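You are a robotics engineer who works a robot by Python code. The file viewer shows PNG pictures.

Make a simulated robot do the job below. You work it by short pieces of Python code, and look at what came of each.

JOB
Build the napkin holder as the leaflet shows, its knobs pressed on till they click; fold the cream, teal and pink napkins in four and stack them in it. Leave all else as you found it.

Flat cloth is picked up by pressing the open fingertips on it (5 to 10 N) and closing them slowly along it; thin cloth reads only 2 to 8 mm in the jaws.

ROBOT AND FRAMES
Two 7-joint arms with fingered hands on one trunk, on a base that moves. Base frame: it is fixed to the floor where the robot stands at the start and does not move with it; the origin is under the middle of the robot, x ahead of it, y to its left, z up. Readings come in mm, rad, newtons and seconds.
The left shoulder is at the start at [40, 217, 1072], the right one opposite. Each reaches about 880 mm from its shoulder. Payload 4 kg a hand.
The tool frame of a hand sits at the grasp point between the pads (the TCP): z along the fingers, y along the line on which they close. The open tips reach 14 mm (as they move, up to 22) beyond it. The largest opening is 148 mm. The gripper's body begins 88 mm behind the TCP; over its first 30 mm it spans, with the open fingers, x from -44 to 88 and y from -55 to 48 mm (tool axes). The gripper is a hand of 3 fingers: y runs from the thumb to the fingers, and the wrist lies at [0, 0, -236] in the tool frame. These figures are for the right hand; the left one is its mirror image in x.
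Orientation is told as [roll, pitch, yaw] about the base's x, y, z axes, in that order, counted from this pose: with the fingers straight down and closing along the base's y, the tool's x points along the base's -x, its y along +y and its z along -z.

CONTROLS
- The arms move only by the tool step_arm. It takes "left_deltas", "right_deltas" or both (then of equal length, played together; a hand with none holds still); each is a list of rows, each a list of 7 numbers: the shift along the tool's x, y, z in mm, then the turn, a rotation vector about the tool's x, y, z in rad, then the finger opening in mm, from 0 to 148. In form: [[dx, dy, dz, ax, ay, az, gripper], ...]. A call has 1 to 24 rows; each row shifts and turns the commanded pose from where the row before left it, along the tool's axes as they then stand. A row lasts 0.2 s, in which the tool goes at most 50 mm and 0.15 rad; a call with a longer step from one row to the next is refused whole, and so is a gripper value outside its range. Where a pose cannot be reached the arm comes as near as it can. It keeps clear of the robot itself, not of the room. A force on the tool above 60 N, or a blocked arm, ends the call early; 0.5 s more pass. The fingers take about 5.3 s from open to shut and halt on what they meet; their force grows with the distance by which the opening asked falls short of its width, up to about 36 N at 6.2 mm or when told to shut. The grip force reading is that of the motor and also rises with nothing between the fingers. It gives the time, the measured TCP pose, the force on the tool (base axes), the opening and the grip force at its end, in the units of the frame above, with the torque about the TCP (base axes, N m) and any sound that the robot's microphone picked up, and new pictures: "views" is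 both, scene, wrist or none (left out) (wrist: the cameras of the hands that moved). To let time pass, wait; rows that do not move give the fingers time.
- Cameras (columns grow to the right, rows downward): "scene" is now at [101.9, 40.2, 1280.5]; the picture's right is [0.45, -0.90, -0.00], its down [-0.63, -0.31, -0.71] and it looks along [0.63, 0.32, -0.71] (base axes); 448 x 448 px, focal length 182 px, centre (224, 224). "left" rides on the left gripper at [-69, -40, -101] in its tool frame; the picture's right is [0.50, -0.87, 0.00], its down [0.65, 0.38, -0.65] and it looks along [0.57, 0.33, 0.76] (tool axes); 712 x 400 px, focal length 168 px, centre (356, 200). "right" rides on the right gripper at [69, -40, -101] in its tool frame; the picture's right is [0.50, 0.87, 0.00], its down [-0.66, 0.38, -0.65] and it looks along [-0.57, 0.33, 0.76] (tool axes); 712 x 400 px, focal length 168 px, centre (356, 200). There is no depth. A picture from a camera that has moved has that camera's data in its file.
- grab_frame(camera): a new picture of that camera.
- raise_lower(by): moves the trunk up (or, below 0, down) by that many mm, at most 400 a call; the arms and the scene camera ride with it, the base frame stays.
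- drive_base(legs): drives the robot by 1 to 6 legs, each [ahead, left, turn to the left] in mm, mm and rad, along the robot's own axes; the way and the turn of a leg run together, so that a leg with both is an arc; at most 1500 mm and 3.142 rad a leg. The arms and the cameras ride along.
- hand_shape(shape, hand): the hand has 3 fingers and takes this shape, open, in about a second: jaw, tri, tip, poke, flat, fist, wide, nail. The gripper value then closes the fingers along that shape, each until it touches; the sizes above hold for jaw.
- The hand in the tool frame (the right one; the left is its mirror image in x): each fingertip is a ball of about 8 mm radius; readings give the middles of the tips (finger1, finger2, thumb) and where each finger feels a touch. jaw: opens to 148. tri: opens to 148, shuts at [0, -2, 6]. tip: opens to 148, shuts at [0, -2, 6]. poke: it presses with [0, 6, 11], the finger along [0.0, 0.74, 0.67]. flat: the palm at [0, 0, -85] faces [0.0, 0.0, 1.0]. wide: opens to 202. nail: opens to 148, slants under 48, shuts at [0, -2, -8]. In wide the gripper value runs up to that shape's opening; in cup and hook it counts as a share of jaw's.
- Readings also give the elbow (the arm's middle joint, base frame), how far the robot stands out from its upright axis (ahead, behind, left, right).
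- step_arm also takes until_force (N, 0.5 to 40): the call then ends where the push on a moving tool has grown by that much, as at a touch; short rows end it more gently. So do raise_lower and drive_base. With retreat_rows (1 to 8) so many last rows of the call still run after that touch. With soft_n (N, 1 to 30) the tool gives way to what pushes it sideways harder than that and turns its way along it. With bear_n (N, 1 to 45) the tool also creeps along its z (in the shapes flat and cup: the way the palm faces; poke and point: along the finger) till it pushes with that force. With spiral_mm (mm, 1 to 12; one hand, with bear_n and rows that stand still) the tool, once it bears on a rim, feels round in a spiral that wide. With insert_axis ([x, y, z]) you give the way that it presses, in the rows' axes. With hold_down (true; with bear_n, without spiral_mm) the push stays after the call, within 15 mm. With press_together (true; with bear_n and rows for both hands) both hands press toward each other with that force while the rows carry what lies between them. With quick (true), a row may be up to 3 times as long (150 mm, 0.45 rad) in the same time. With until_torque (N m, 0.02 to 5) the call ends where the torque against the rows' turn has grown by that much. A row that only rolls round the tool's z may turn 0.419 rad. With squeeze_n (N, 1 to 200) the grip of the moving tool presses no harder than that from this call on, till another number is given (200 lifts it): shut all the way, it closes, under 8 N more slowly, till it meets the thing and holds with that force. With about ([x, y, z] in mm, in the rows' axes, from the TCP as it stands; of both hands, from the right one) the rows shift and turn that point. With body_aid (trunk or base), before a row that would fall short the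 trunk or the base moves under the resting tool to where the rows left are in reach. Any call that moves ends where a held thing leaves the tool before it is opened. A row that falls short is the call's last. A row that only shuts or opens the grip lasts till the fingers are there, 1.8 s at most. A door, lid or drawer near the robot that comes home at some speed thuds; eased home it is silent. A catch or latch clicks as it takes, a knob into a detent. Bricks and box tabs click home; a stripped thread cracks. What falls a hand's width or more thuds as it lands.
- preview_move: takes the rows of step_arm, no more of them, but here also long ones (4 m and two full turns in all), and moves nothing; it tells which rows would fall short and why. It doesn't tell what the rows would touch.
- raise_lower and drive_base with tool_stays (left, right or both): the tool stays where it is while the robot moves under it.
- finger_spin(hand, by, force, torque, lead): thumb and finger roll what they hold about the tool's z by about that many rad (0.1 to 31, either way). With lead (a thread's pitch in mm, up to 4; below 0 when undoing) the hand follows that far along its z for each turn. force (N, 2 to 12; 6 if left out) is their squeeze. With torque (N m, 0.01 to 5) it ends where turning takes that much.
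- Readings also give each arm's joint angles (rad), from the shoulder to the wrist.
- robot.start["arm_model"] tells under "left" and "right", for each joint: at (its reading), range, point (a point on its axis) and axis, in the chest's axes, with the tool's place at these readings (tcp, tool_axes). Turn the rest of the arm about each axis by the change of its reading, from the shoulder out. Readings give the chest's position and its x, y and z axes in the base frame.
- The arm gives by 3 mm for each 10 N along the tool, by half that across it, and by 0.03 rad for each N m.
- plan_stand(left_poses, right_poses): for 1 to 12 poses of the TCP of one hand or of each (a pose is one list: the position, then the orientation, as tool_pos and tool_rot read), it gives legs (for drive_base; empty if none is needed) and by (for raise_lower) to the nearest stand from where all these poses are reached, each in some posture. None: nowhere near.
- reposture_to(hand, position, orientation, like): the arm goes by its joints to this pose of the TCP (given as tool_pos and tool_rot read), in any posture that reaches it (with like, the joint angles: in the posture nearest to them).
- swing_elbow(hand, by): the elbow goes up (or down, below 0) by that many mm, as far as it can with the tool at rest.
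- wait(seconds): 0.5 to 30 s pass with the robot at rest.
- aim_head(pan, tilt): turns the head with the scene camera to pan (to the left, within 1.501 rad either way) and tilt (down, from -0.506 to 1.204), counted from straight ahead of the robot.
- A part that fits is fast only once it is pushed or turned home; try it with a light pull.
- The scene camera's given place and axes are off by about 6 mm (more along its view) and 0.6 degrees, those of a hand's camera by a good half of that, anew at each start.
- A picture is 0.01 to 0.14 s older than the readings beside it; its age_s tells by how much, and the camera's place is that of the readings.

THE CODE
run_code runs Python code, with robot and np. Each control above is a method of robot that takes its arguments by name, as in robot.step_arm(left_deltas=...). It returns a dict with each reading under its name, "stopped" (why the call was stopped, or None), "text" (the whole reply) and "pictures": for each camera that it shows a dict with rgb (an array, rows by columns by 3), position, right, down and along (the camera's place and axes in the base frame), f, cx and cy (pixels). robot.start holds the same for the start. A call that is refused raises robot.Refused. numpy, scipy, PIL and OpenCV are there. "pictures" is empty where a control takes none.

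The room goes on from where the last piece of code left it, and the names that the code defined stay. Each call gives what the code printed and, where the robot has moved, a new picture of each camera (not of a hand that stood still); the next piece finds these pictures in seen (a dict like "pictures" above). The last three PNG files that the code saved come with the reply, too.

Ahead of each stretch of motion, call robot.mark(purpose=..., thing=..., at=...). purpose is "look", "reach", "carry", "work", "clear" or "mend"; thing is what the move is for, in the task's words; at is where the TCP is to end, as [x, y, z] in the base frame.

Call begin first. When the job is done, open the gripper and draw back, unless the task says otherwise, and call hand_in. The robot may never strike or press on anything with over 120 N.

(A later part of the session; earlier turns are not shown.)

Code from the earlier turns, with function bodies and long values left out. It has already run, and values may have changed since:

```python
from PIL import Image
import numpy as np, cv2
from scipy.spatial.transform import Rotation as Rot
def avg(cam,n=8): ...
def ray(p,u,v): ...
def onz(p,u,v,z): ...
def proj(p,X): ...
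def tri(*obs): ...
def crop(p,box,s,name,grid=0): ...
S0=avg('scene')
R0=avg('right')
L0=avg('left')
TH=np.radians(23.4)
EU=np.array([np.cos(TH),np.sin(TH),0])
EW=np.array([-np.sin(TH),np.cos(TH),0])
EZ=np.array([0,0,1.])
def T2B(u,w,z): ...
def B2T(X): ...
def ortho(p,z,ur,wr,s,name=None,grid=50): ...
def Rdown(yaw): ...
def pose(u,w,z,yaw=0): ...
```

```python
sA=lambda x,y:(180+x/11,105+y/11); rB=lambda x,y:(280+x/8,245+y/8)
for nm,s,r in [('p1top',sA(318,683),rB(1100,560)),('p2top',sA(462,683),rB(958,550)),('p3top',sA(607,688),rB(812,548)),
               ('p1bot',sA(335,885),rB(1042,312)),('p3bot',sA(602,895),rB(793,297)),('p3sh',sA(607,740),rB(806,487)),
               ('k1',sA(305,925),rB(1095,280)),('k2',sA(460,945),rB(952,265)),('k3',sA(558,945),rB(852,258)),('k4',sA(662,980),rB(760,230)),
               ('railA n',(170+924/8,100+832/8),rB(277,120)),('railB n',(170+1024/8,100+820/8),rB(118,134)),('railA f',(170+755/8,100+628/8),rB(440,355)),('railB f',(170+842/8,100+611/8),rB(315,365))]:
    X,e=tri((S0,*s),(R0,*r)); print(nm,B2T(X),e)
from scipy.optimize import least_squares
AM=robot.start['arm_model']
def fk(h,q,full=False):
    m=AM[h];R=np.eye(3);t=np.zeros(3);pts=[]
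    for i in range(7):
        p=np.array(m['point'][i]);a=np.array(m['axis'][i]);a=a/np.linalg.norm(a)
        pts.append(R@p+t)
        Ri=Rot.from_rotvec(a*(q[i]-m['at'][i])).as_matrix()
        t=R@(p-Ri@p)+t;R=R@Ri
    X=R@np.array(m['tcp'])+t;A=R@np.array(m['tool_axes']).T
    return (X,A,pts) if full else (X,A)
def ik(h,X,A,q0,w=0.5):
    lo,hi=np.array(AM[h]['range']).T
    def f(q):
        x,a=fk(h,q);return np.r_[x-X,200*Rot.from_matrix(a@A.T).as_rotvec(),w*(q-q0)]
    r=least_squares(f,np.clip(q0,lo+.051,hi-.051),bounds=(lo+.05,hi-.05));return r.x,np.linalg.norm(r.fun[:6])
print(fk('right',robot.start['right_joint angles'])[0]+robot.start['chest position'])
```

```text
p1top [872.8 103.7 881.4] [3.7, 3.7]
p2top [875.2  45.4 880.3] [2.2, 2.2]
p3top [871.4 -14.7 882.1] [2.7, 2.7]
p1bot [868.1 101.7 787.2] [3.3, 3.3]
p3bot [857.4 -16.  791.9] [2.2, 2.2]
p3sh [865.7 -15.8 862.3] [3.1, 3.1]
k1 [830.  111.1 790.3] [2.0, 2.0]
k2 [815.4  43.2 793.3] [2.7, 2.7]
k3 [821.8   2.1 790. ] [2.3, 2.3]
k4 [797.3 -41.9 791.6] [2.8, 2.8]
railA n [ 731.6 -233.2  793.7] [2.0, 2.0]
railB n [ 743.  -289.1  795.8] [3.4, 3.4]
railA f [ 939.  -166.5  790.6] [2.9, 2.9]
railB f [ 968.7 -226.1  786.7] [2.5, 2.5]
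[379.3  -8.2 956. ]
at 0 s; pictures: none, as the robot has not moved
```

```python
ortho(L0,0,(-1500,1000),(-1000,1800),0.4,'a.png',200);ortho(R0,0,(-1500,1000),(-1000,1800),0.4,'b.png',200)
def chestpose(u0,w0,a,zc):
    R=Rot.from_euler('z',TH+a).as_matrix(); return T2B(u0,w0,0)+R@np.array([5.5,1,0])+EZ*zc,R
qR=np.array(robot.start['right_joint angles']);qL=np.array(robot.start['left_joint angles'])
tg=[(868,103,870),(868,103,960),(868,-75,960),(830,111,785),(797,-42,785),(835,-200,790),(855,-258,790),(459,-28,880),(459,-246,880),(677,-28,880),(677,-246,940)]
for a in (25,35,45):
  for w0 in (50,130):
    for yaw in (0,45):
        c,R=chestpose(112,w0,np.radians(a),1071);out=[]
        for t in tg:
            q,e=ik('right',R.T@(T2B(*t)-c),R.T@Rdown(TH+np.radians(yaw)),qR);out.append((round(e),round(q[3],2)))
        print(a,w0,yaw,out)
```

```text
25 50 0 [(15, np.float64(0.19)), (22, np.float64(0.19)), (0, np.float64(0.43)), (0, np.float64(0.5)), (0, np.float64(1.21)), (0, np.float64(0.96)), (0, np.float64(0.65)), (25, np.float64(2.46)), (21, np.float64(2.46)), (0, np.float64(1.81)), (0, np.float64(1.75))]
25 50 45 [(15, np.float64(0.19)), (22, np.float64(0.19)), (0, np.float64(0.43)), (0, np.float64(0.5)), (0, np.float64(1.21)), (0, np.float64(0.96)), (0, np.float64(0.65)), (25, np.float64(2.46)), (21, np.float64(2.46)), (0, np.float64(1.81)), (0, np.float64(1.75))]
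25 130 0 [(0, np.float64(0.22)), (7, np.float64(0.19)), (0, np.float64(0.47)), (0, np.float64(0.84)), (0, np.float64(1.25)), (0, np.float64(0.82)), (3, np.float64(0.19)), (39, np.float64(2.46)), (0, np.float64(2.41)), (0, np.float64(1.86)), (0, np.float64(1.63))]
25 130 45 [(0, np.float64(0.23)), (7, np.float64(0.19)), (0, np.float64(0.47)), (0, np.float64(0.84)), (0, np.float64(1.25)), (0, np.float64(0.82)), (3, np.float64(0.19)), (39, np.float64(2.46)), (0, np.float64(2.41)), (0, np.float64(1.86)), (0, np.float64(1.63))]
35 50 0 [(0, np.float64(0.58)), (0, np.float64(0.31)), (0, np.float64(0.85)), (0, np.float64(0.94)), (0, np.float64(1.4)), (0, np.float64(1.15)), (0, np.float64(0.9)), (49, np.float64(2.46)), (28, np.float64(2.46)), (0, np.float64(1.95)), (0, np.float64(1.84))]
35 50 45 [(0, np.float64(0.58)), (0, np.float64(0.32)), (0, np.float64(0.86)), (0, np.float64(0.94)), (0, np.float64(1.4)), (0, np.float64(1.15)), (0, np.float64(0.9)), (49, np.float64(2.46)), (28, np.float64(2.46)), (0, np.float64(1.95)), (0, np.float64(1.84))]
35 130 0 [(0, np.float64(0.85)), (0, np.float64(0.72)), (0, np.float64(0.84)), (0, np.float64(1.12)), (0, np.float64(1.42)), (0, np.float64(1.01)), (0, np.float64(0.62)), (59, np.float64(2.46)), (0, np.float64(2.42)), (0, np.float64(1.98)), (0, np.float64(1.7))]
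35 130 45 [(0, np.float64(0.85)), (0, np.float64(0.72)), (0, np.float64(0.84)), (0, np.float64(1.12)), (0, np.float64(1.42)), (0, np.float64(1.01)), (0, np.float64(0.62)), (59, np.float64(2.46)), (0, np.float64(2.42)), (0, np.float64(1.98)), (0, np.float64(1.7))]
45 50 0 [(0, np.float64(0.95)), (0, np.float64(0.84)), (0, np.float64(1.06)), (0, np.float64(1.19)), (0, np.float64(1.55)), (0, np.float64(1.26)), (0, np.float64(1.03)), (71, np.float64(2.46)), (27, np.float64(2.46)), (0, np.float64(2.07)), (0, np.float64(1.89))]
45 50 45 [(0, np.float64(0.95)), (0, np.float64(0.84)), (0, np.float64(1.06)), (0, np.float64(1.19)), (0, np.float64(1.55)), (0, np.float64(1.26)), (0, np.float64(1.03)), (71, np.float64(2.46)), (27, np.float64(2.46)), (0, np.float64(2.07)), (0, np.float64(1.89))]
45 130 0 [(0, np.float64(1.09)), (0, np.float64(1.0)), (0, np.float64(1.02)), (0, np.float64(1.32)), (0, np.float64(1.54)), (0, np.float64(1.11)), (0, np.float64(0.75)), (73, np.float64(2.46)), (26, np.float64(2.37)), (0, np.float64(2.07)), (0, np.float64(1.72))]
45 130 45 [(0, np.float64(1.09)), (0, np.float64(1.0)), (0, np.float64(1.02)), (0, np.float64(1.32)), (0, np.float64(1.54)), (0, np.float64(1.11)), (0, np.float64(0.75)), (73, np.float64(2.46)), (26, np.float64(2.37)), (0, np.float64(2.07)), (0, np.float64(1.72))]
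at 0 s; pictures: a.png, b.png
```

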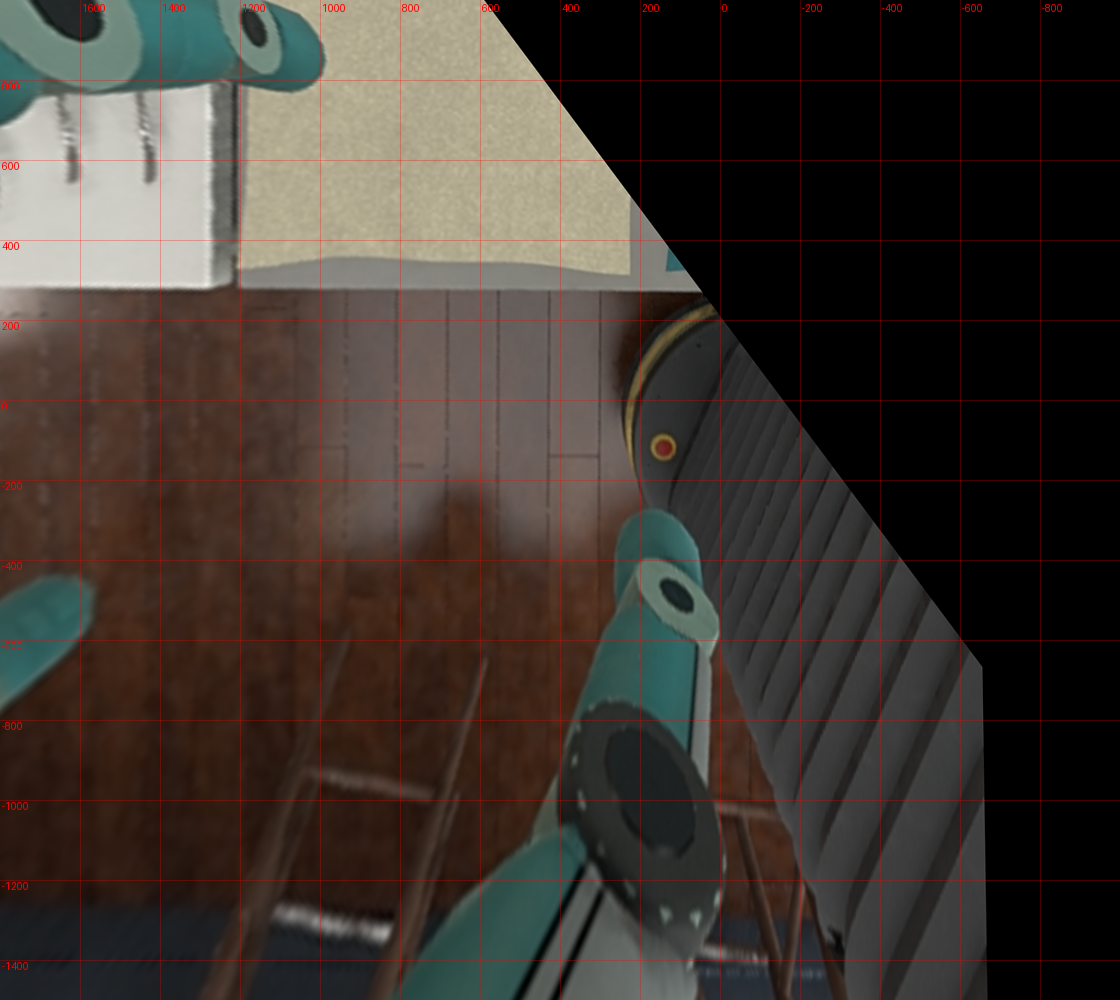

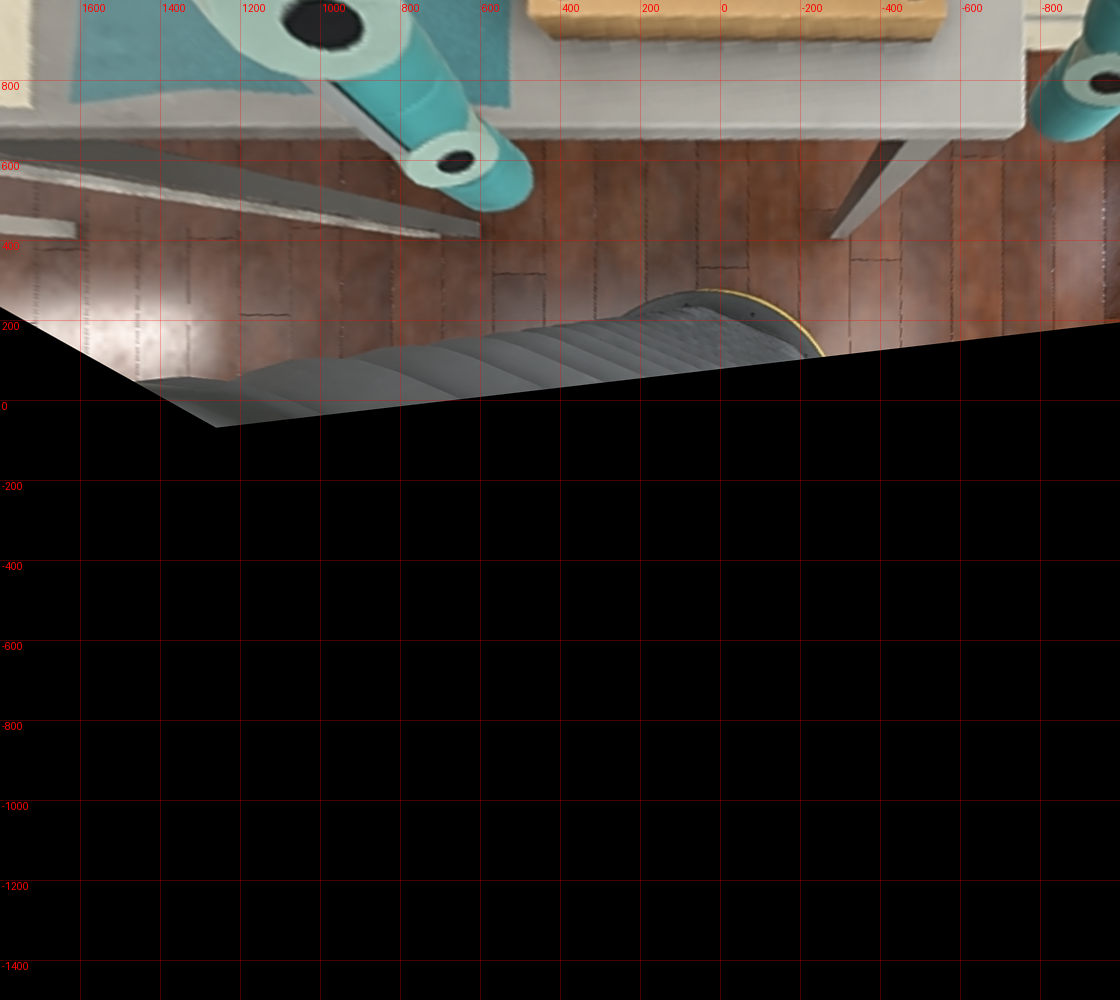

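```python
tg=[(868,103,850),(868,-75,850),(830,111,785),(797,-42,785),(835,-200,790),(855,-258,790),(459,-28,900),(459,-246,900),(677,-28,880),(677,-246,940)]
for a,w0,dz in [(45,130,0),(45,130,200),(45,130,255),(45,200,200),(45,200,240),(40,220,200),(40,240,150),(40,240,0),(35,260,100)]:
        c,R=chestpose(108,w0,np.radians(a),1071+dz);out=[]
        for t in tg:
            q,e=ik('right',R.T@(T2B(*t)-c),R.T@Rdown(TH),qR);out.append((round(e),float(round(q[3],2))))
        print(a,w0,dz,B2T(c+R@[35.6,-218,0]),out)
```

```text
45 130 0 [ 290.5    5.6 1071. ] [(0, 1.07), (0, 1.09), (0, 1.29), (0, 1.52), (0, 1.08), (0, 0.71), (68, 2.46), (20, 2.35), (0, 2.06), (0, 1.71)]
45 130 200 [ 290.5    5.6 1271. ] [(0, 0.82), (0, 0.85), (0, 0.92), (0, 1.2), (0, 0.61), (16, 0.19), (45, 2.46), (0, 2.28), (0, 1.95), (0, 1.71)]
45 130 255 [ 290.5    5.6 1326. ] [(0, 0.59), (0, 0.63), (0, 0.65), (0, 1.01), (6, 0.19), (32, 0.19), (30, 2.46), (0, 2.19), (0, 1.85), (0, 1.65)]
45 200 200 [ 290.5   75.6 1271. ] [(0, 0.89), (0, 0.71), (0, 0.99), (0, 1.13), (8, 0.19), (37, 0.19), (30, 2.46), (0, 2.07), (0, 1.9), (0, 1.52)]
45 200 240 [ 290.5   75.6 1311. ] [(0, 0.76), (0, 0.51), (0, 0.83), (0, 0.99), (19, 0.19), (48, 0.19), (14, 2.46), (0, 2.01), (0, 1.83), (0, 1.47)]
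40 220 200 [ 279.    80.2 1271. ] [(0, 0.79), (0, 0.53), (0, 0.9), (0, 1.05), (16, 0.19), (45, 0.19), (23, 2.46), (0, 2.03), (0, 1.85), (0, 1.46)]
40 240 150 [ 279.   100.2 1221. ] [(0, 0.92), (0, 0.65), (0, 1.06), (0, 1.16), (10, 0.19), (40, 0.19), (31, 2.46), (0, 2.02), (0, 1.89), (0, 1.42)]
40 240 0 [ 279.   100.2 1071. ] [(0, 1.04), (0, 0.82), (0, 1.28), (0, 1.37), (0, 0.59), (22, 0.19), (35, 2.46), (10, 2.01), (0, 1.94), (0, 1.38)]
35 260 100 [ 266.1  105.8 1171. ] [(0, 0.89), (0, 0.58), (0, 1.08), (0, 1.17), (11, 0.19), (41, 0.19), (30, 2.46), (0, 2.01), (0, 1.87), (0, 1.36)]
at 0 s; pictures: none, as the robot has not moved
```

```python
np.set_printoptions(precision=2)
def ikbest(h,X,A,q0):
    q,e=ik(h,X,A,q0,0.5); q,e=ik(h,X,A,q,0.02); return q,e
for a,w0,dz in [(40,240,0),(40,240,100),(40,240,160)]:
    c,R=chestpose(108,w0,np.radians(a),1071+dz)
    for yaw in (-30,30):
        print(a,w0,dz,yaw)
        for t in [(868,103,850),(868,-75,850),(868,-75,900),(459,-28,900),(459,-246,900),(677,-28,880),(677,-246,940)]:
            q,e=ikbest('right',R.T@(T2B(*t)-c),R.T@Rdown(TH+np.radians(yaw)),qR)
            print('  ',t,round(e),q,B2T(R@fk('right',q,True)[2][3]+c).round())
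```

```text
40 240 0 -30
   (868, 103, 850) 0 [ 1.56  1.14 -1.51  1.04 -2.26  1.98  2.04] [ 622.  -29. 1073.]
   (868, -75, 850) 0 [ 1.59  1.34 -1.54  0.82 -2.25  1.97  1.63] [ 590.  -95. 1075.]
   (868, -75, 900) 0 [ 1.79  1.32 -1.62  0.79 -2.39  2.14  1.52] [ 592.  -90. 1096.]
   (459, -28, 900) 35 [ 0.62  2.52 -1.14  2.46 -1.36  1.09  2.4 ] [ 314. -180. 1306.]
   (459, -246, 900) 10 [ 1.79  2.52 -1.29  2.01 -2.81  2.81  1.02] [ 222. -258. 1017.]
   (677, -28, 880) 0 [ 1.58  1.8  -1.44  1.94 -2.25  2.12  2.2 ] [ 471. -212. 1074.]
   (677, -246, 940) 0 [ 1.29  2.02 -1.14  1.38 -2.27  2.2   1.41] [ 403. -241. 1119.]
40 240 0 30
   (868, 103, 850) 0 [ 1.63  1.14 -1.63  1.04 -2.18  1.93  1.02] [ 622.  -29. 1081.]
   (868, -75, 850) 0 [ 1.64  1.34 -1.62  0.82 -2.21  1.95  0.59] [ 589.  -95. 1078.]
   (868, -75, 900) 0 [ 1.85  1.32 -1.73  0.79 -2.33  2.1   0.49] [ 591.  -90. 1100.]
   (459, -28, 900) 35 [ 0.62  2.52 -1.14  2.46 -1.36  1.09  1.35] [ 314. -180. 1306.]
   (459, -246, 900) 10 [ 1.79  2.52 -1.29  2.01 -2.81  2.81 -0.03] [ 222. -258. 1017.]
   (677, -28, 880) 0 [ 1.48  1.8  -1.36  1.94 -2.21  2.08  1.18] [ 470. -213. 1082.]
   (677, -246, 940) 0 [ 1.19  2.04 -1.13  1.38 -2.15  2.11  0.41] [ 401. -240. 1134.]
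40 240 100 -30
   (868, 103, 850) 0 [ 1.3   1.11 -1.41  1.   -2.15  1.72  2.15] [ 621.  -22. 1125.]
   (868, -75, 850) 0 [ 1.25  1.3  -1.44  0.76 -2.    1.66  1.74] [ 593.  -85. 1135.]
   (868, -75, 900) 0 [ 1.41  1.33 -1.49  0.81 -2.12  1.81  1.7 ] [ 590.  -93. 1156.]
   (459, -28, 900) 38 [-0.21  2.38 -1.22  2.46 -0.79  0.06  2.23] [ 501.  -71. 1409.]
   (459, -246, 900) 0 [ 0.96  2.52 -1.84  2.05 -1.6   0.94  1.92] [ 253. -232. 1324.]
   (677, -28, 880) 0 [ 1.54  1.79 -1.73  1.93 -2.14  1.66  2.43] [ 473. -211. 1168.]
   (677, -246, 940) 0 [ 1.53  2.02 -1.54  1.43 -2.16  1.9   1.59] [ 398. -247. 1177.]
40 240 100 30
   (868, 103, 850) 0 [ 1.35  1.11 -1.52  1.   -2.08  1.68  1.12] [ 623.  -22. 1133.]
   (868, -75, 850) 0 [ 1.28  1.3  -1.5   0.76 -1.97  1.64  0.7 ] [ 594.  -85. 1137.]
   (868, -75, 900) 0 [ 1.46  1.33 -1.56  0.81 -2.08  1.79  0.66] [ 590.  -93. 1159.]
   (459, -28, 900) 38 [-0.21  2.38 -1.22  2.46 -0.79  0.06  1.19] [ 501.  -71. 1409.]
   (459, -246, 900) 0 [ 0.96  2.52 -1.84  2.05 -1.6   0.94  0.88] [ 253. -232. 1324.]
   (677, -28, 880) 0 [ 1.45  1.79 -1.67  1.93 -2.11  1.63  1.4 ] [ 474. -211. 1174.]
   (677, -246, 940) 0 [ 1.42  2.02 -1.52  1.43 -2.07  1.82  0.58] [ 398. -246. 1192.]
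40 240 160 -30
   (868, 103, 850) 0 [ 1.16  1.05 -1.36  0.9  -2.11  1.59  2.16] [ 621.   -8. 1154.]
   (868, -75, 850) 0 [ 1.05  1.21 -1.33  0.62 -1.92  1.53  1.72] [ 599.  -64. 1161.]
   (868, -75, 900) 0 [ 1.21  1.29 -1.42  0.74 -1.98  1.63  1.74] [ 594.  -83. 1190.]
   (459, -28, 900) 28 [ 1.02  2.08 -1.81  2.46 -2.17  1.06  2.93] [ 390. -242. 1305.]
   (459, -246, 900) 0 [ 1.35  2.52 -1.96  2.01 -1.97  1.21  1.94] [ 220. -258. 1280.]
   (677, -28, 880) 0 [ 1.45  1.74 -1.86  1.88 -2.08  1.39  2.56] [ 488. -201. 1226.]
   (677, -246, 940) 0 [ 1.6   2.01 -1.77  1.42 -2.08  1.69  1.69] [ 401. -245. 1220.]
40 240 160 30
   (868, 103, 850) 0 [ 1.2   1.05 -1.46  0.9  -2.04  1.55  1.13] [ 622.   -7. 1161.]
   (868, -75, 850) 0 [ 1.08  1.21 -1.38  0.62 -1.89  1.52  0.67] [ 600.  -64. 1163.]
   (868, -75, 900) 0 [ 1.24  1.29 -1.48  0.74 -1.95  1.62  0.7 ] [ 594.  -82. 1192.]
   (459, -28, 900) 28 [ 1.02  2.08 -1.81  2.46 -2.17  1.06  1.88] [ 390. -242. 1305.]
   (459, -246, 900) 0 [ 1.35  2.52 -1.96  2.01 -1.97  1.21  0.89] [ 220. -258. 1280.]
   (677, -28, 880) 0 [ 1.38  1.74 -1.81  1.88 -2.06  1.37  1.52] [ 489. -200. 1230.]
   (677, -246, 940) 0 [ 1.51  2.   -1.74  1.42 -2.    1.62  0.67] [ 404. -245. 1234.]
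at 0 s; pictures: none, as the robot has not moved
```

```python
for dz in (0,80):
    c,R=chestpose(115,225,np.radians(33),1071+dz)
    for t in [(868,103,850),(868,-75,850),(868,-75,900),(459,-246,900),(677,-28,880),(677,-246,940)]:
        q,e=ikbest('right',R.T@(T2B(*t)-c),R.T@Rdown(TH+np.radians(-30)),qR)
        print('  ',t,round(e),q,B2T(R@fk('right',q,True)[2][3]+c).round())
ST=dict(robot.start)
def upd(r):
    for k,v in r.items():
        if k not in('pictures','text'): ST[k]=v
    return r
def leg_to(u,w,a):
    x,y,h=ST['robot x, y, heading']; d=T2B(u,w,0)[:2]-[x,y]; th=TH+np.radians(a)-h
    m=h+th/2; v=np.array([[np.cos(m),np.sin(m)],[-np.sin(m),np.cos(m)]])@d/np.sinc(th/2/np.pi)
    return [float(v[0]),float(v[1]),float(th)]
lg=leg_to(113,225,33);print(lg)
robot.mark(purpose='reach',thing='posts of the napkin holder',at=list(map(float,T2B(868,-75,850))))
r=upd(robot.drive_base(legs=[lg]));print(r['text'])
x,y,h=ST['robot x, y, heading'];print(B2T([x,y,0]),np.degrees(h-TH))
```

```text
(868, 103, 850) 0 [ 1.57  0.92 -1.52  0.94 -2.25  1.98  2.04] [ 622.  -29. 1074.]
   (868, -75, 850) 0 [ 1.59  1.15 -1.55  0.8  -2.24  1.96  1.68] [ 591. -108. 1076.]
   (868, -75, 900) 0 [ 1.75  1.13 -1.63  0.77 -2.3   2.09  1.59] [ 592. -103. 1102.]
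   (459, -246, 900) 0 [ 1.52  2.45 -1.34  2.13 -2.16  2.12  1.64] [ 187. -292. 1092.]
   (677, -28, 880) 0 [ 1.59  1.59 -1.45  1.93 -2.25  2.12  2.29] [ 487. -229. 1075.]
   (677, -246, 940) 0 [ 1.31  1.84 -1.07  1.45 -2.39  2.32  1.45] [ 408. -272. 1103.]
   (868, 103, 850) 0 [ 1.38  0.9  -1.44  0.91 -2.22  1.8   2.11] [ 621.  -25. 1110.]
   (868, -75, 850) 0 [ 1.36  1.13 -1.45  0.76 -2.13  1.76  1.76] [ 592. -103. 1117.]
   (868, -75, 900) 0 [ 1.5   1.15 -1.51  0.8  -2.2   1.89  1.72] [ 591. -108. 1141.]
   (459, -246, 900) 0 [ 1.56  2.46 -1.63  2.15 -2.18  1.84  1.78] [ 184. -292. 1151.]
   (677, -28, 880) 0 [ 1.47  1.59 -1.59  1.93 -2.16  1.76  2.47] [ 486. -229. 1148.]
   (677, -246, 940) 0 [ 1.51  1.86 -1.45  1.5  -2.22  1.99  1.65] [ 400. -277. 1159.]
[138.05507016944844, 222.05640022874545, 0.9793656981248019]
clock: 3.3
left_tool_pos: [-358.7, 728.2, 1003.8]
left_tool_rot: [-0.003, 0.0, 0.97]
left_contact_force: [0.8, 0.1, 0.6]
left_moment: [-0.03, 0.1, 0.01]
left_finger_gap: 147.8
left_finger_force: 0.1
left_shape: jaw
left_fingertips: [[-71.6, 41.5, 5.7], [70.8, 40.9, 6.1], [-0.7, -81.9, 5.9]]
left_joint angles: [1.84, 0.377, 1.133, 1.918, -1.119, -2.25, -0.009]
left_elbow: [-91.0, 753.0, 1172.0]
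right_tool_pos: [240.2, 560.7, 951.5]
right_tool_rot: [-0.004, 0.005, 0.969]
right_contact_force: [0.1, 0.1, -0.6]
right_moment: [0.0, 0.04, -0.01]
right_finger_gap: 147.8
right_finger_force: 0.1
right_shape: jaw
right_fingertips: [[71.6, 41.4, 6.0], [-71.5, 40.7, 6.0], [0.6, -82.4, 6.2]]
right_joint angles: [1.709, 0.253, -1.333, 1.957, -2.124, 2.211, 2.531]
right_elbow: [474.0, 417.0, 1128.0]
trunk travel left (down, up): [-241.0, 264.0]
robot x, y, heading: [17.2, 249.9, 0.97]
stands out: [470.0, 280.0, 640.0, 340.0]
chest position: [19.2, 253.2, 1071.0]
chest axes: [[0.5661, 0.8243, -0.0042], [-0.8244, 0.5661, -0.0021], [0.0007, 0.0046, 1.0]]
head pan, tilt: [0.463, 0.78]
[115.03 222.52   0.  ] 32.176906127689854
at 3 s; pictures: scene, right, left
```

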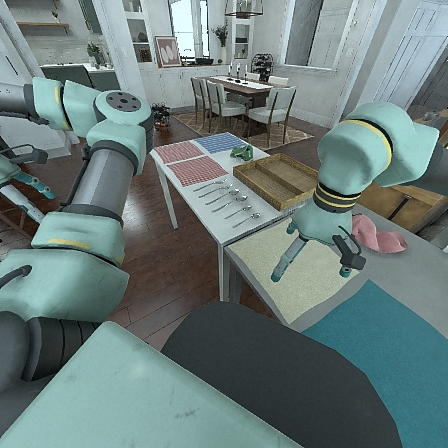

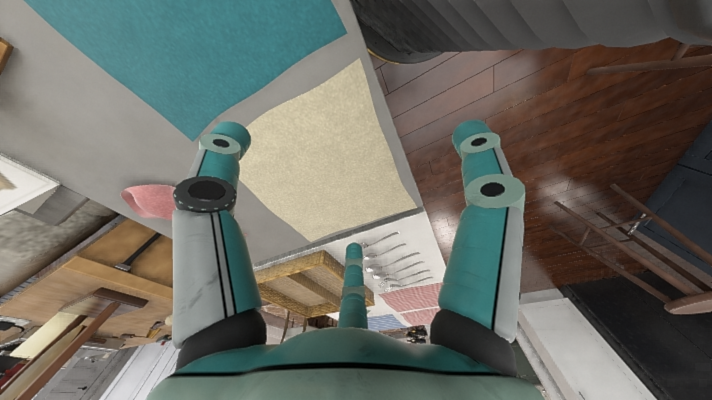

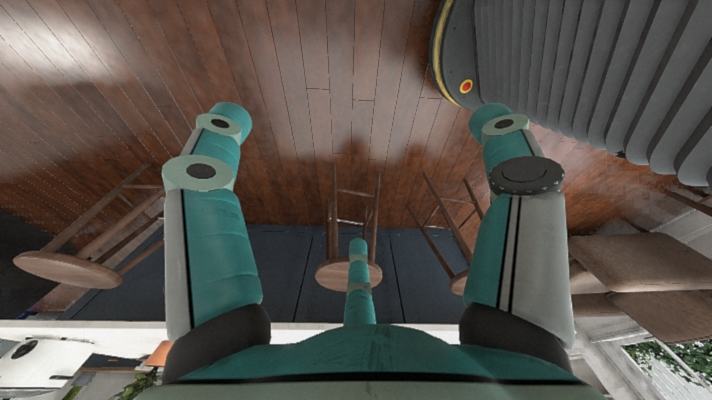

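```python
R1=avg('right',4);S1=avg('scene',4)
robot.mark(purpose='look',thing='board, posts and rails',at=list(map(float,ST['right_tool_pos'])))
r=upd(robot.aim_head(pan=-0.95,tilt=0.85))
S2=avg('scene',6)
crop(S2,(0,0,448,448),3,'a.png',20)
ortho(R1,762,(300,1100),(-100,750),1.3,'b.png');
```

```text
at 5 s; pictures: scene, a.png, b.png
```

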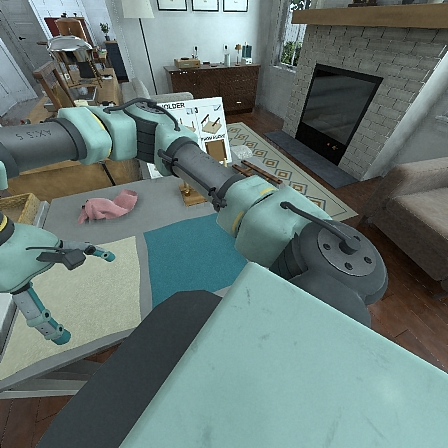

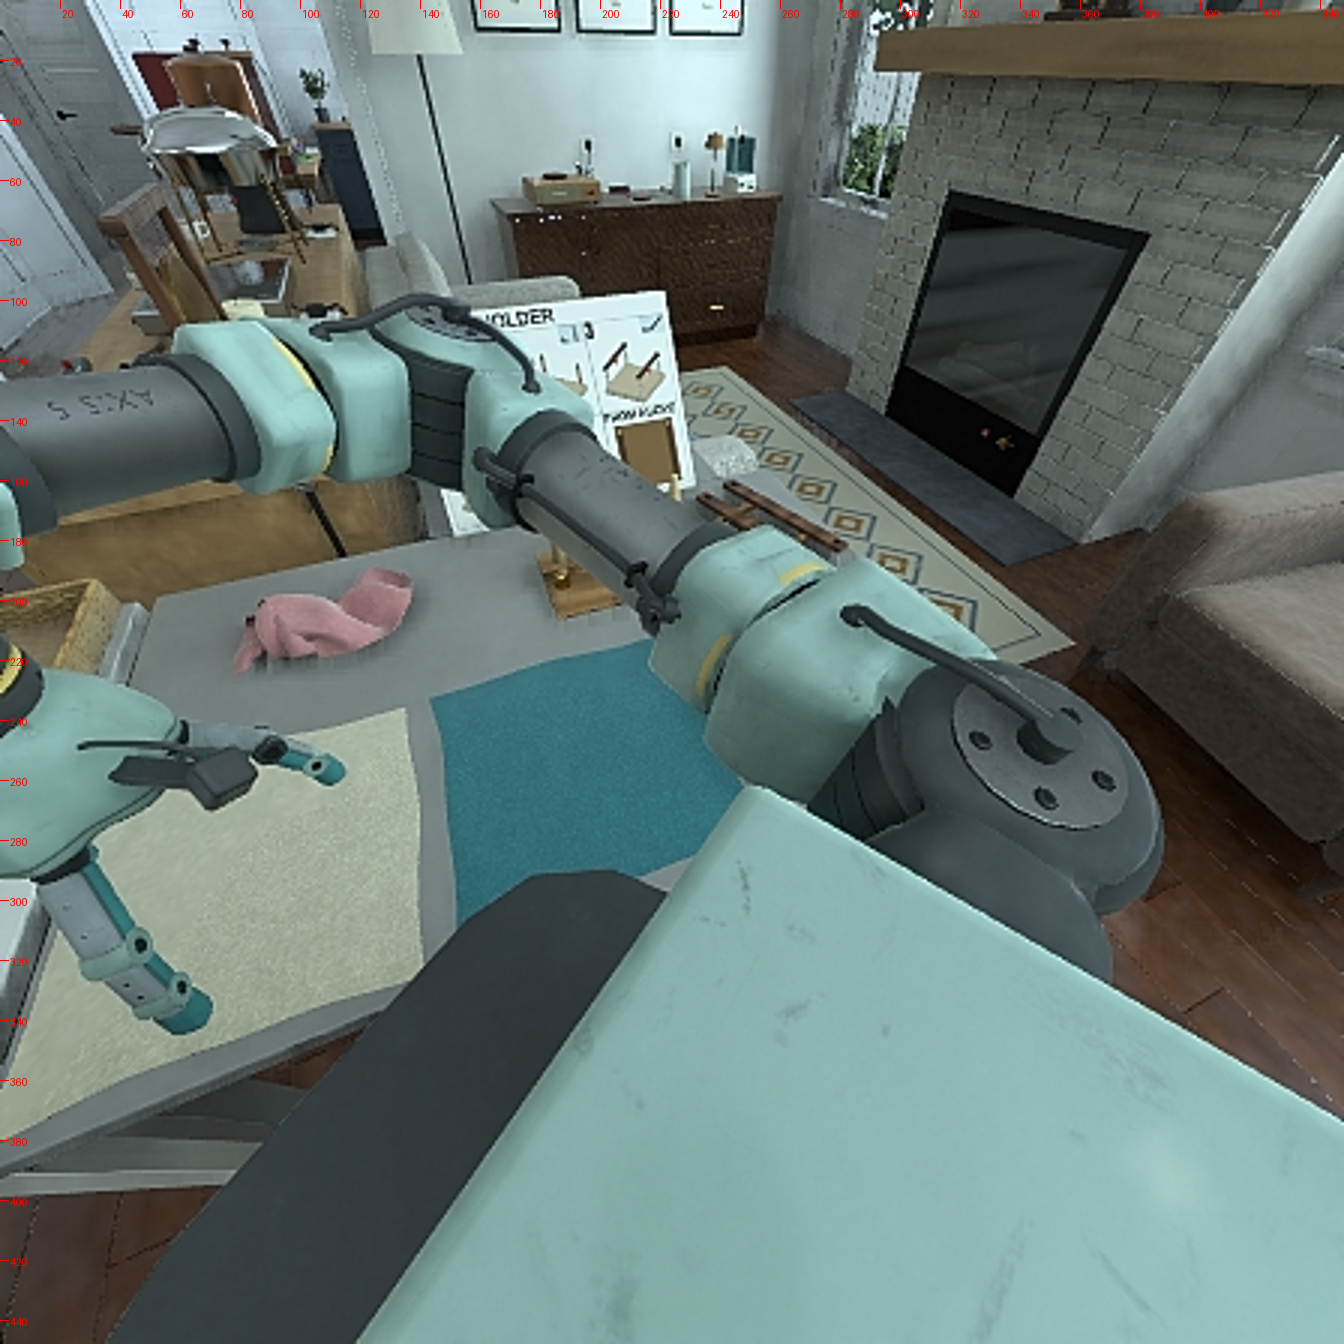

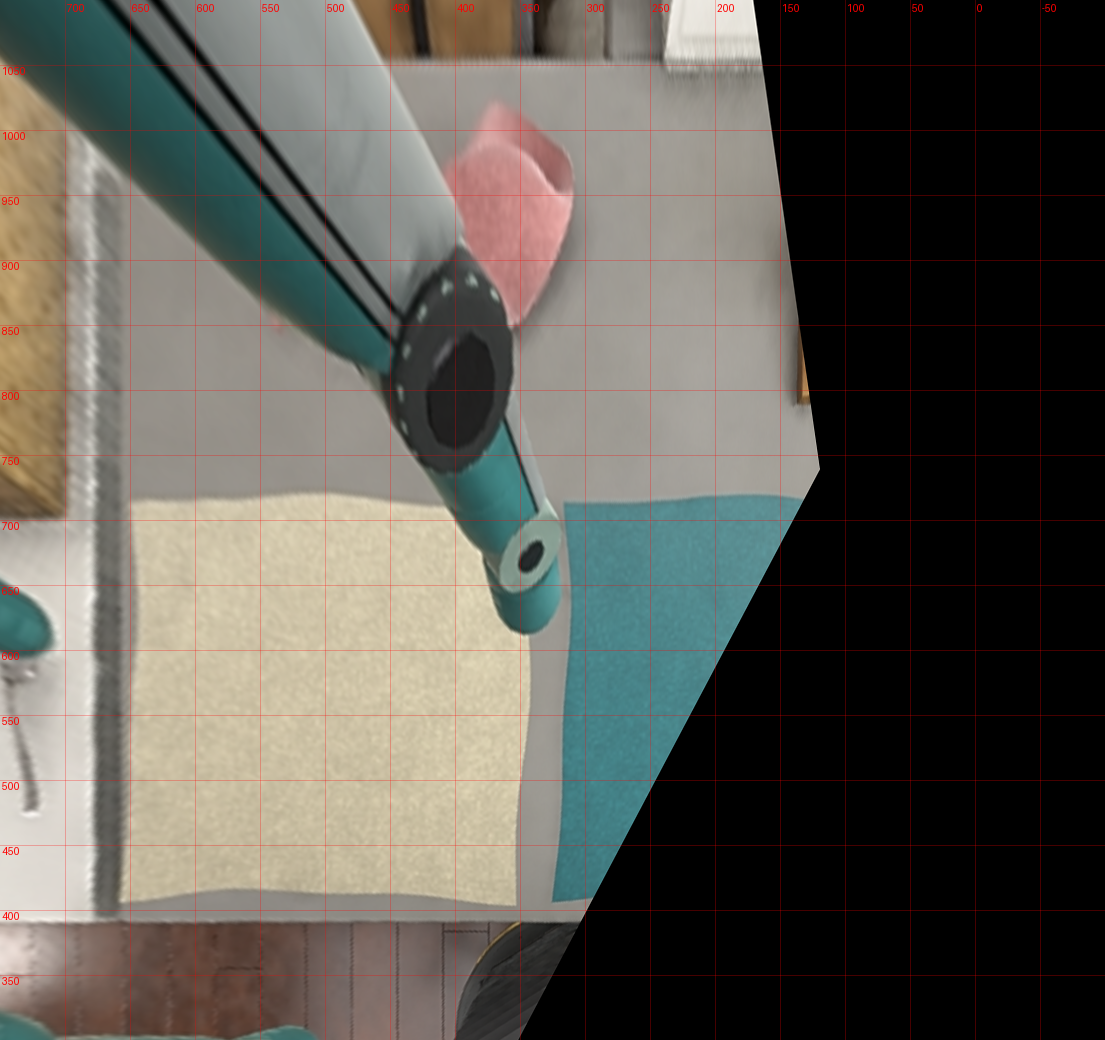

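```python
from scipy.spatial.transform import Slerp
from scipy.interpolate import PchipInterpolator
D0=np.diag([-1.,1,-1])
def cur(h):
    return np.array(ST[h+'_tool_pos'],float),Rot.from_euler('xyz',ST[h+'_tool_rot']).as_matrix()@D0
def RT(yaw,lean=0,toward=0):
    # yaw in deg in table frame; lean (deg): fingertips point toward table azimuth 'toward'
    R=Rdown(TH+np.radians(yaw))
    if lean:
        a=TH+np.radians(toward); d=np.array([np.cos(a),np.sin(a),0]); R=Rot.from_rotvec(np.cross(-EZ,d)*np.radians(lean)).as_matrix()@R
    return R
GRIP={'left':148.,'right':148.}
def path(h,wps,start=None):
    X0,R0_=start if start else cur(h)
    Xs=[X0]+[T2B(*w[0]) for w in wps];Rs=[R0_]
    for w in wps: Rs.append(Rs[-1] if w[1] is None else w[1])
    return np.array(Xs),Rs
def seglen(Xs,Rs,step,rstep):
    return np.array([max(np.linalg.norm(Xs[i+1]-Xs[i])/step,Rot.from_matrix(Rs[i].T@Rs[i+1]).magnitude()/rstep,1e-3) for i in range(len(Xs)-1)])
def mkrows(h,wps,L,n,ease=True,start=None):
    Xs,Rs=path(h,wps,start);t=np.r_[0,np.cumsum(L)]
    P=PchipInterpolator(t,B2T(Xs)) if len(t)>2 else (lambda s:B2T(Xs[0])+np.outer(np.atleast_1d(s)/t[-1],B2T(Xs[1])-B2T(Xs[0])))
    s=np.linspace(0,1,n+1)
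    if ease and n>3: s=0.6*s+0.4*(3*s**2-2*s**3)
    s=np.clip(s*t[-1],0,t[-1])
    Xi=np.array([T2B(*p) for p in P(s)]);Ri=Slerp(t,Rot.from_matrix(np.array(Rs)))(s).as_matrix()
    gs=[];g=GRIP[h]
    for w in wps:
        if len(w)>2 and w[2] is not None: g=w[2]
        gs.append(g)
    rows=[]
    for i in range(n):
        k=min(np.searchsorted(t,s[i+1]-1e-9)-1,len(gs)-1)
        rows.append([float(x) for x in np.r_[Ri[i].T@(Xi[i+1]-Xi[i]),Rot.from_matrix(Ri[i].T@Ri[i+1]).as_rotvec(),gs[max(k,0)]]])
    return rows
def plan(step=40,rstep=.12,ease=True,**hands):
    L=np.max([seglen(*path(h,w),step,rstep) for h,w in hands.items()],0)
    n=int(np.ceil(L.sum()-1e-6))
    while True:
        rows={h+'_deltas':mkrows(h,w,L,max(n,1),ease) for h,w in hands.items()}
        if all(np.linalg.norm(r[:3])<=49.5 and np.linalg.norm(r[3:6])<=.148 for v in rows.values() for r in v): return rows
        n+=1
def show(r,hs=('right',)):
    for h in hs:
        X,R=cur(h);e=Rot.from_matrix(Rot.from_euler('z',-TH).as_matrix()@R@D0).as_euler('xyz',degrees=True)
        print(h,'T',B2T(X),'rpy',e,'F',B2T(np.array(ST[h+'_contact_force'],float)),'M',ST[h+'_moment'],'gap',ST[h+'_finger_gap'],'gf',ST[h+'_finger_force'],'q',ST[h+'_joint angles'])
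    known=('clock','left_','right_','trunk travel','robot x','stands out','chest ','head pan')
    ex=[l for l in r['text'].split('\n') if not l.startswith(known) or 'touch' in l or 'mean' in l]
    print('t',ST['clock'],'stopped',r['stopped'],ex)
def run(rows,quiet=False,**kw):
    n=len(next(iter(rows.values())))
    k=int(np.ceil(n/24));m=int(np.ceil(n/k))
    for i in range(0,n,m):
        r=upd(robot.step_arm(**{a:b[i:i+m] for a,b in rows.items()},**kw))
        for a,b in rows.items(): GRIP[a[:-7]]=b[i:i+m][-1][6]
        if r['stopped']: break
    if not quiet: show(r,[a[:-7] for a in rows])
    return r
def prev(rows):
    n=len(next(iter(rows.values())))
    if n>24:
        def merge(b):
            out=[]
            k=int(np.ceil(n/24))
            for i in range(0,n,k):
                X=np.zeros(3);R=np.eye(3)
                for r in b[i:i+k]: X=X+R@r[:3];R=R@Rot.from_rotvec(r[3:6]).as_matrix()
                out.append([float(x) for x in np.r_[X,Rot.from_matrix(R).as_rotvec(),r[6]]])
            return out
        rows={a:merge(b) for a,b in rows.items()}
    t=robot.preview_move(**rows)['text'];print('preview',n,'rows:',t);return t
def mark(p,thing,t): robot.mark(purpose=p,thing=thing,at=[float(x) for x in T2B(*t)])
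rows=plan(right=[((640,230,955),RT(0),90),((720,-10,950),RT(-30),70)])
prev(rows)
```

```text
preview 14 rows: every row is in reach
right fingertips at the last pose, as now bent (base frame): [[599.0, 324.0, 945.0], [740.0, 308.0, 945.0], [655.0, 194.0, 945.0]]
at 5 s; pictures: scene
```

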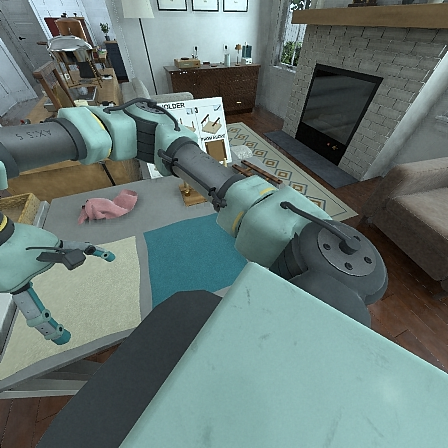

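```python
mark('reach','post',(720,-10,950))
r=run(rows)
R2=avg('right',6)
crop(R2,(156,60,556,400),3,'a.png',20)
crop(R2,(220,220,500,400),5,'b.png',20)
```

```text
right T [719.38 -11.55 951.  ] rpy [ -0.17  -0.11 -29.87] F [0.08 0.18 0.  ] M [-0.03, 0.0, -0.01] gap 69.1 gf 0.1 q [1.897, 1.405, -1.569, 1.712, -2.388, 2.409, 2.059]
t 9.2 stopped None ["right joints allow a turn about the tool's z of: [1.222, -5.236]"]
at 9 s; pictures: scene, right, a.png, b.png
```

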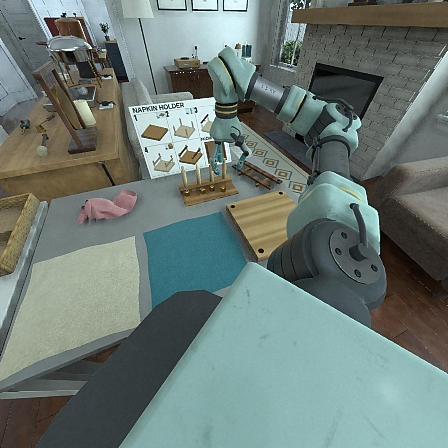

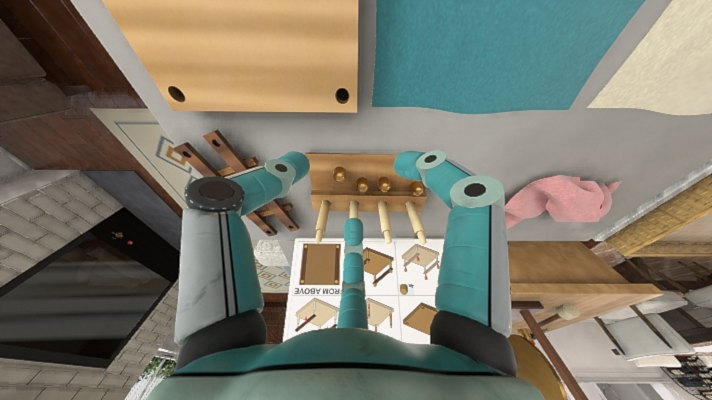

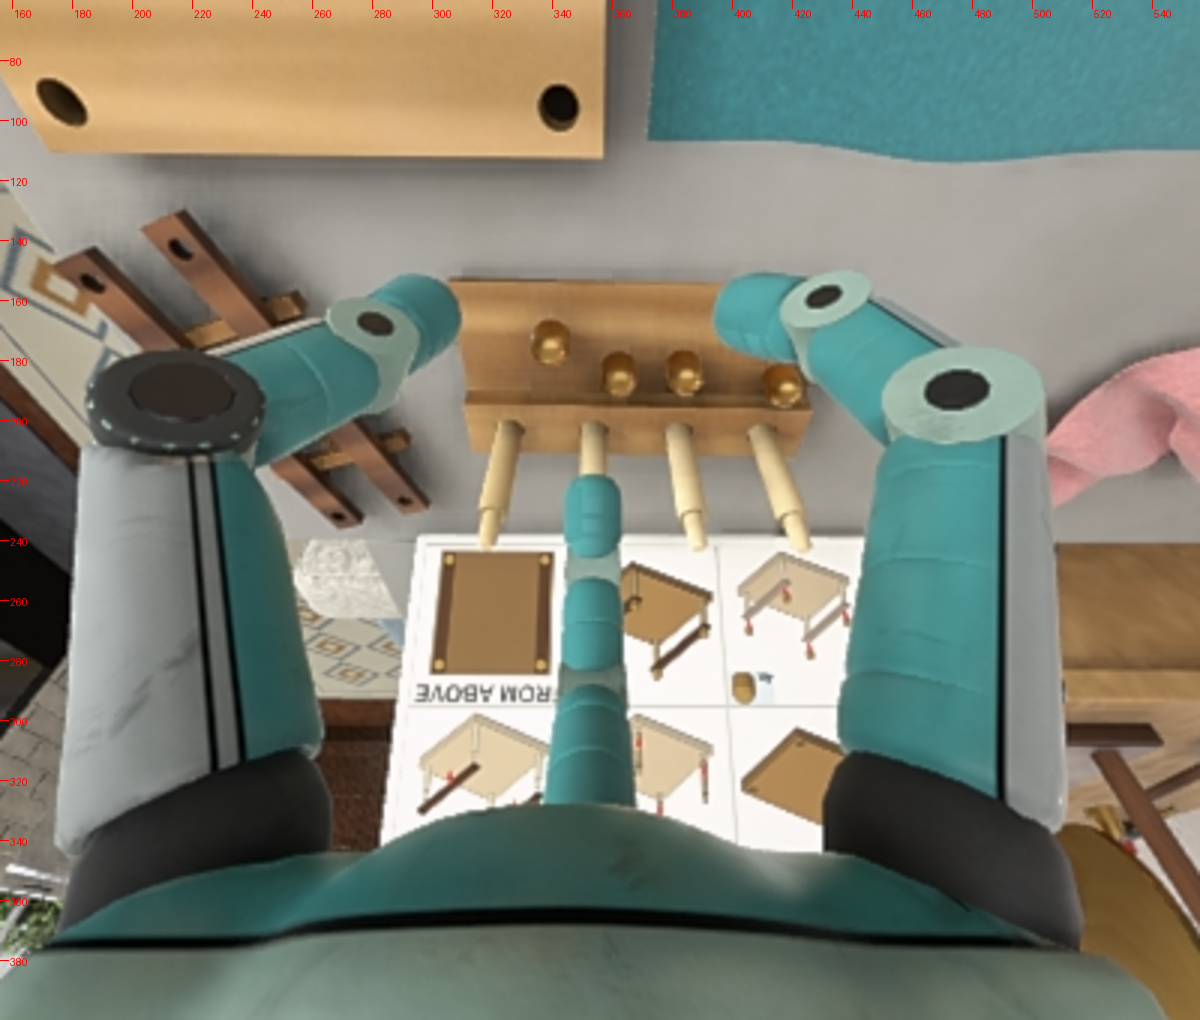

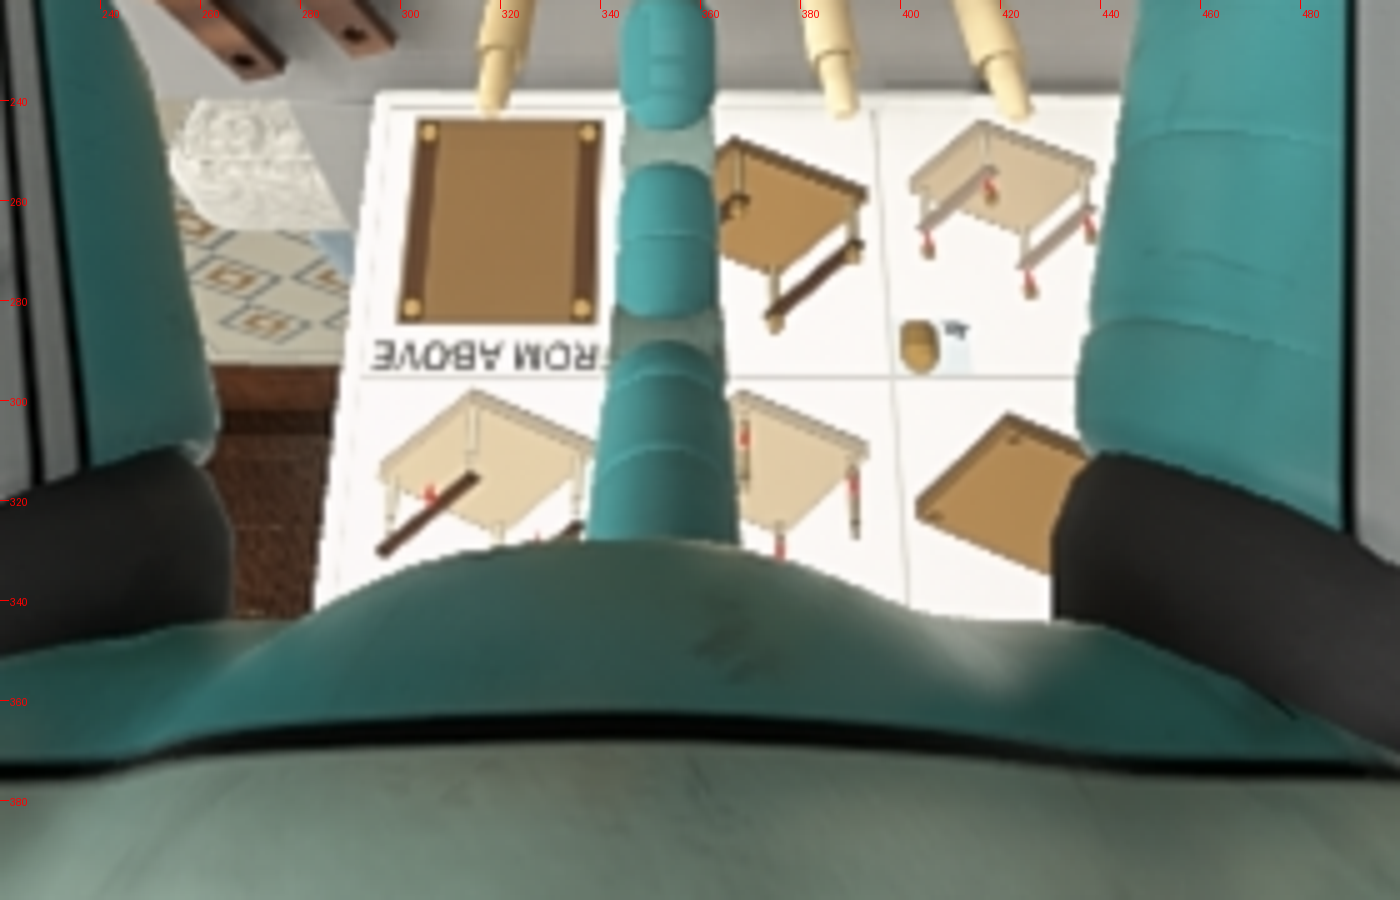

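```python
crop(R2,(300,145,440,250),9,'a.png',10)
crop(R2,(160,75,380,160),6,'b.png',10)
S3=avg('scene',6)
crop(S3,(60,160,310,280),5,'c.png',10)
```

```text
at 9 s; pictures: a.png, b.png, c.png
```

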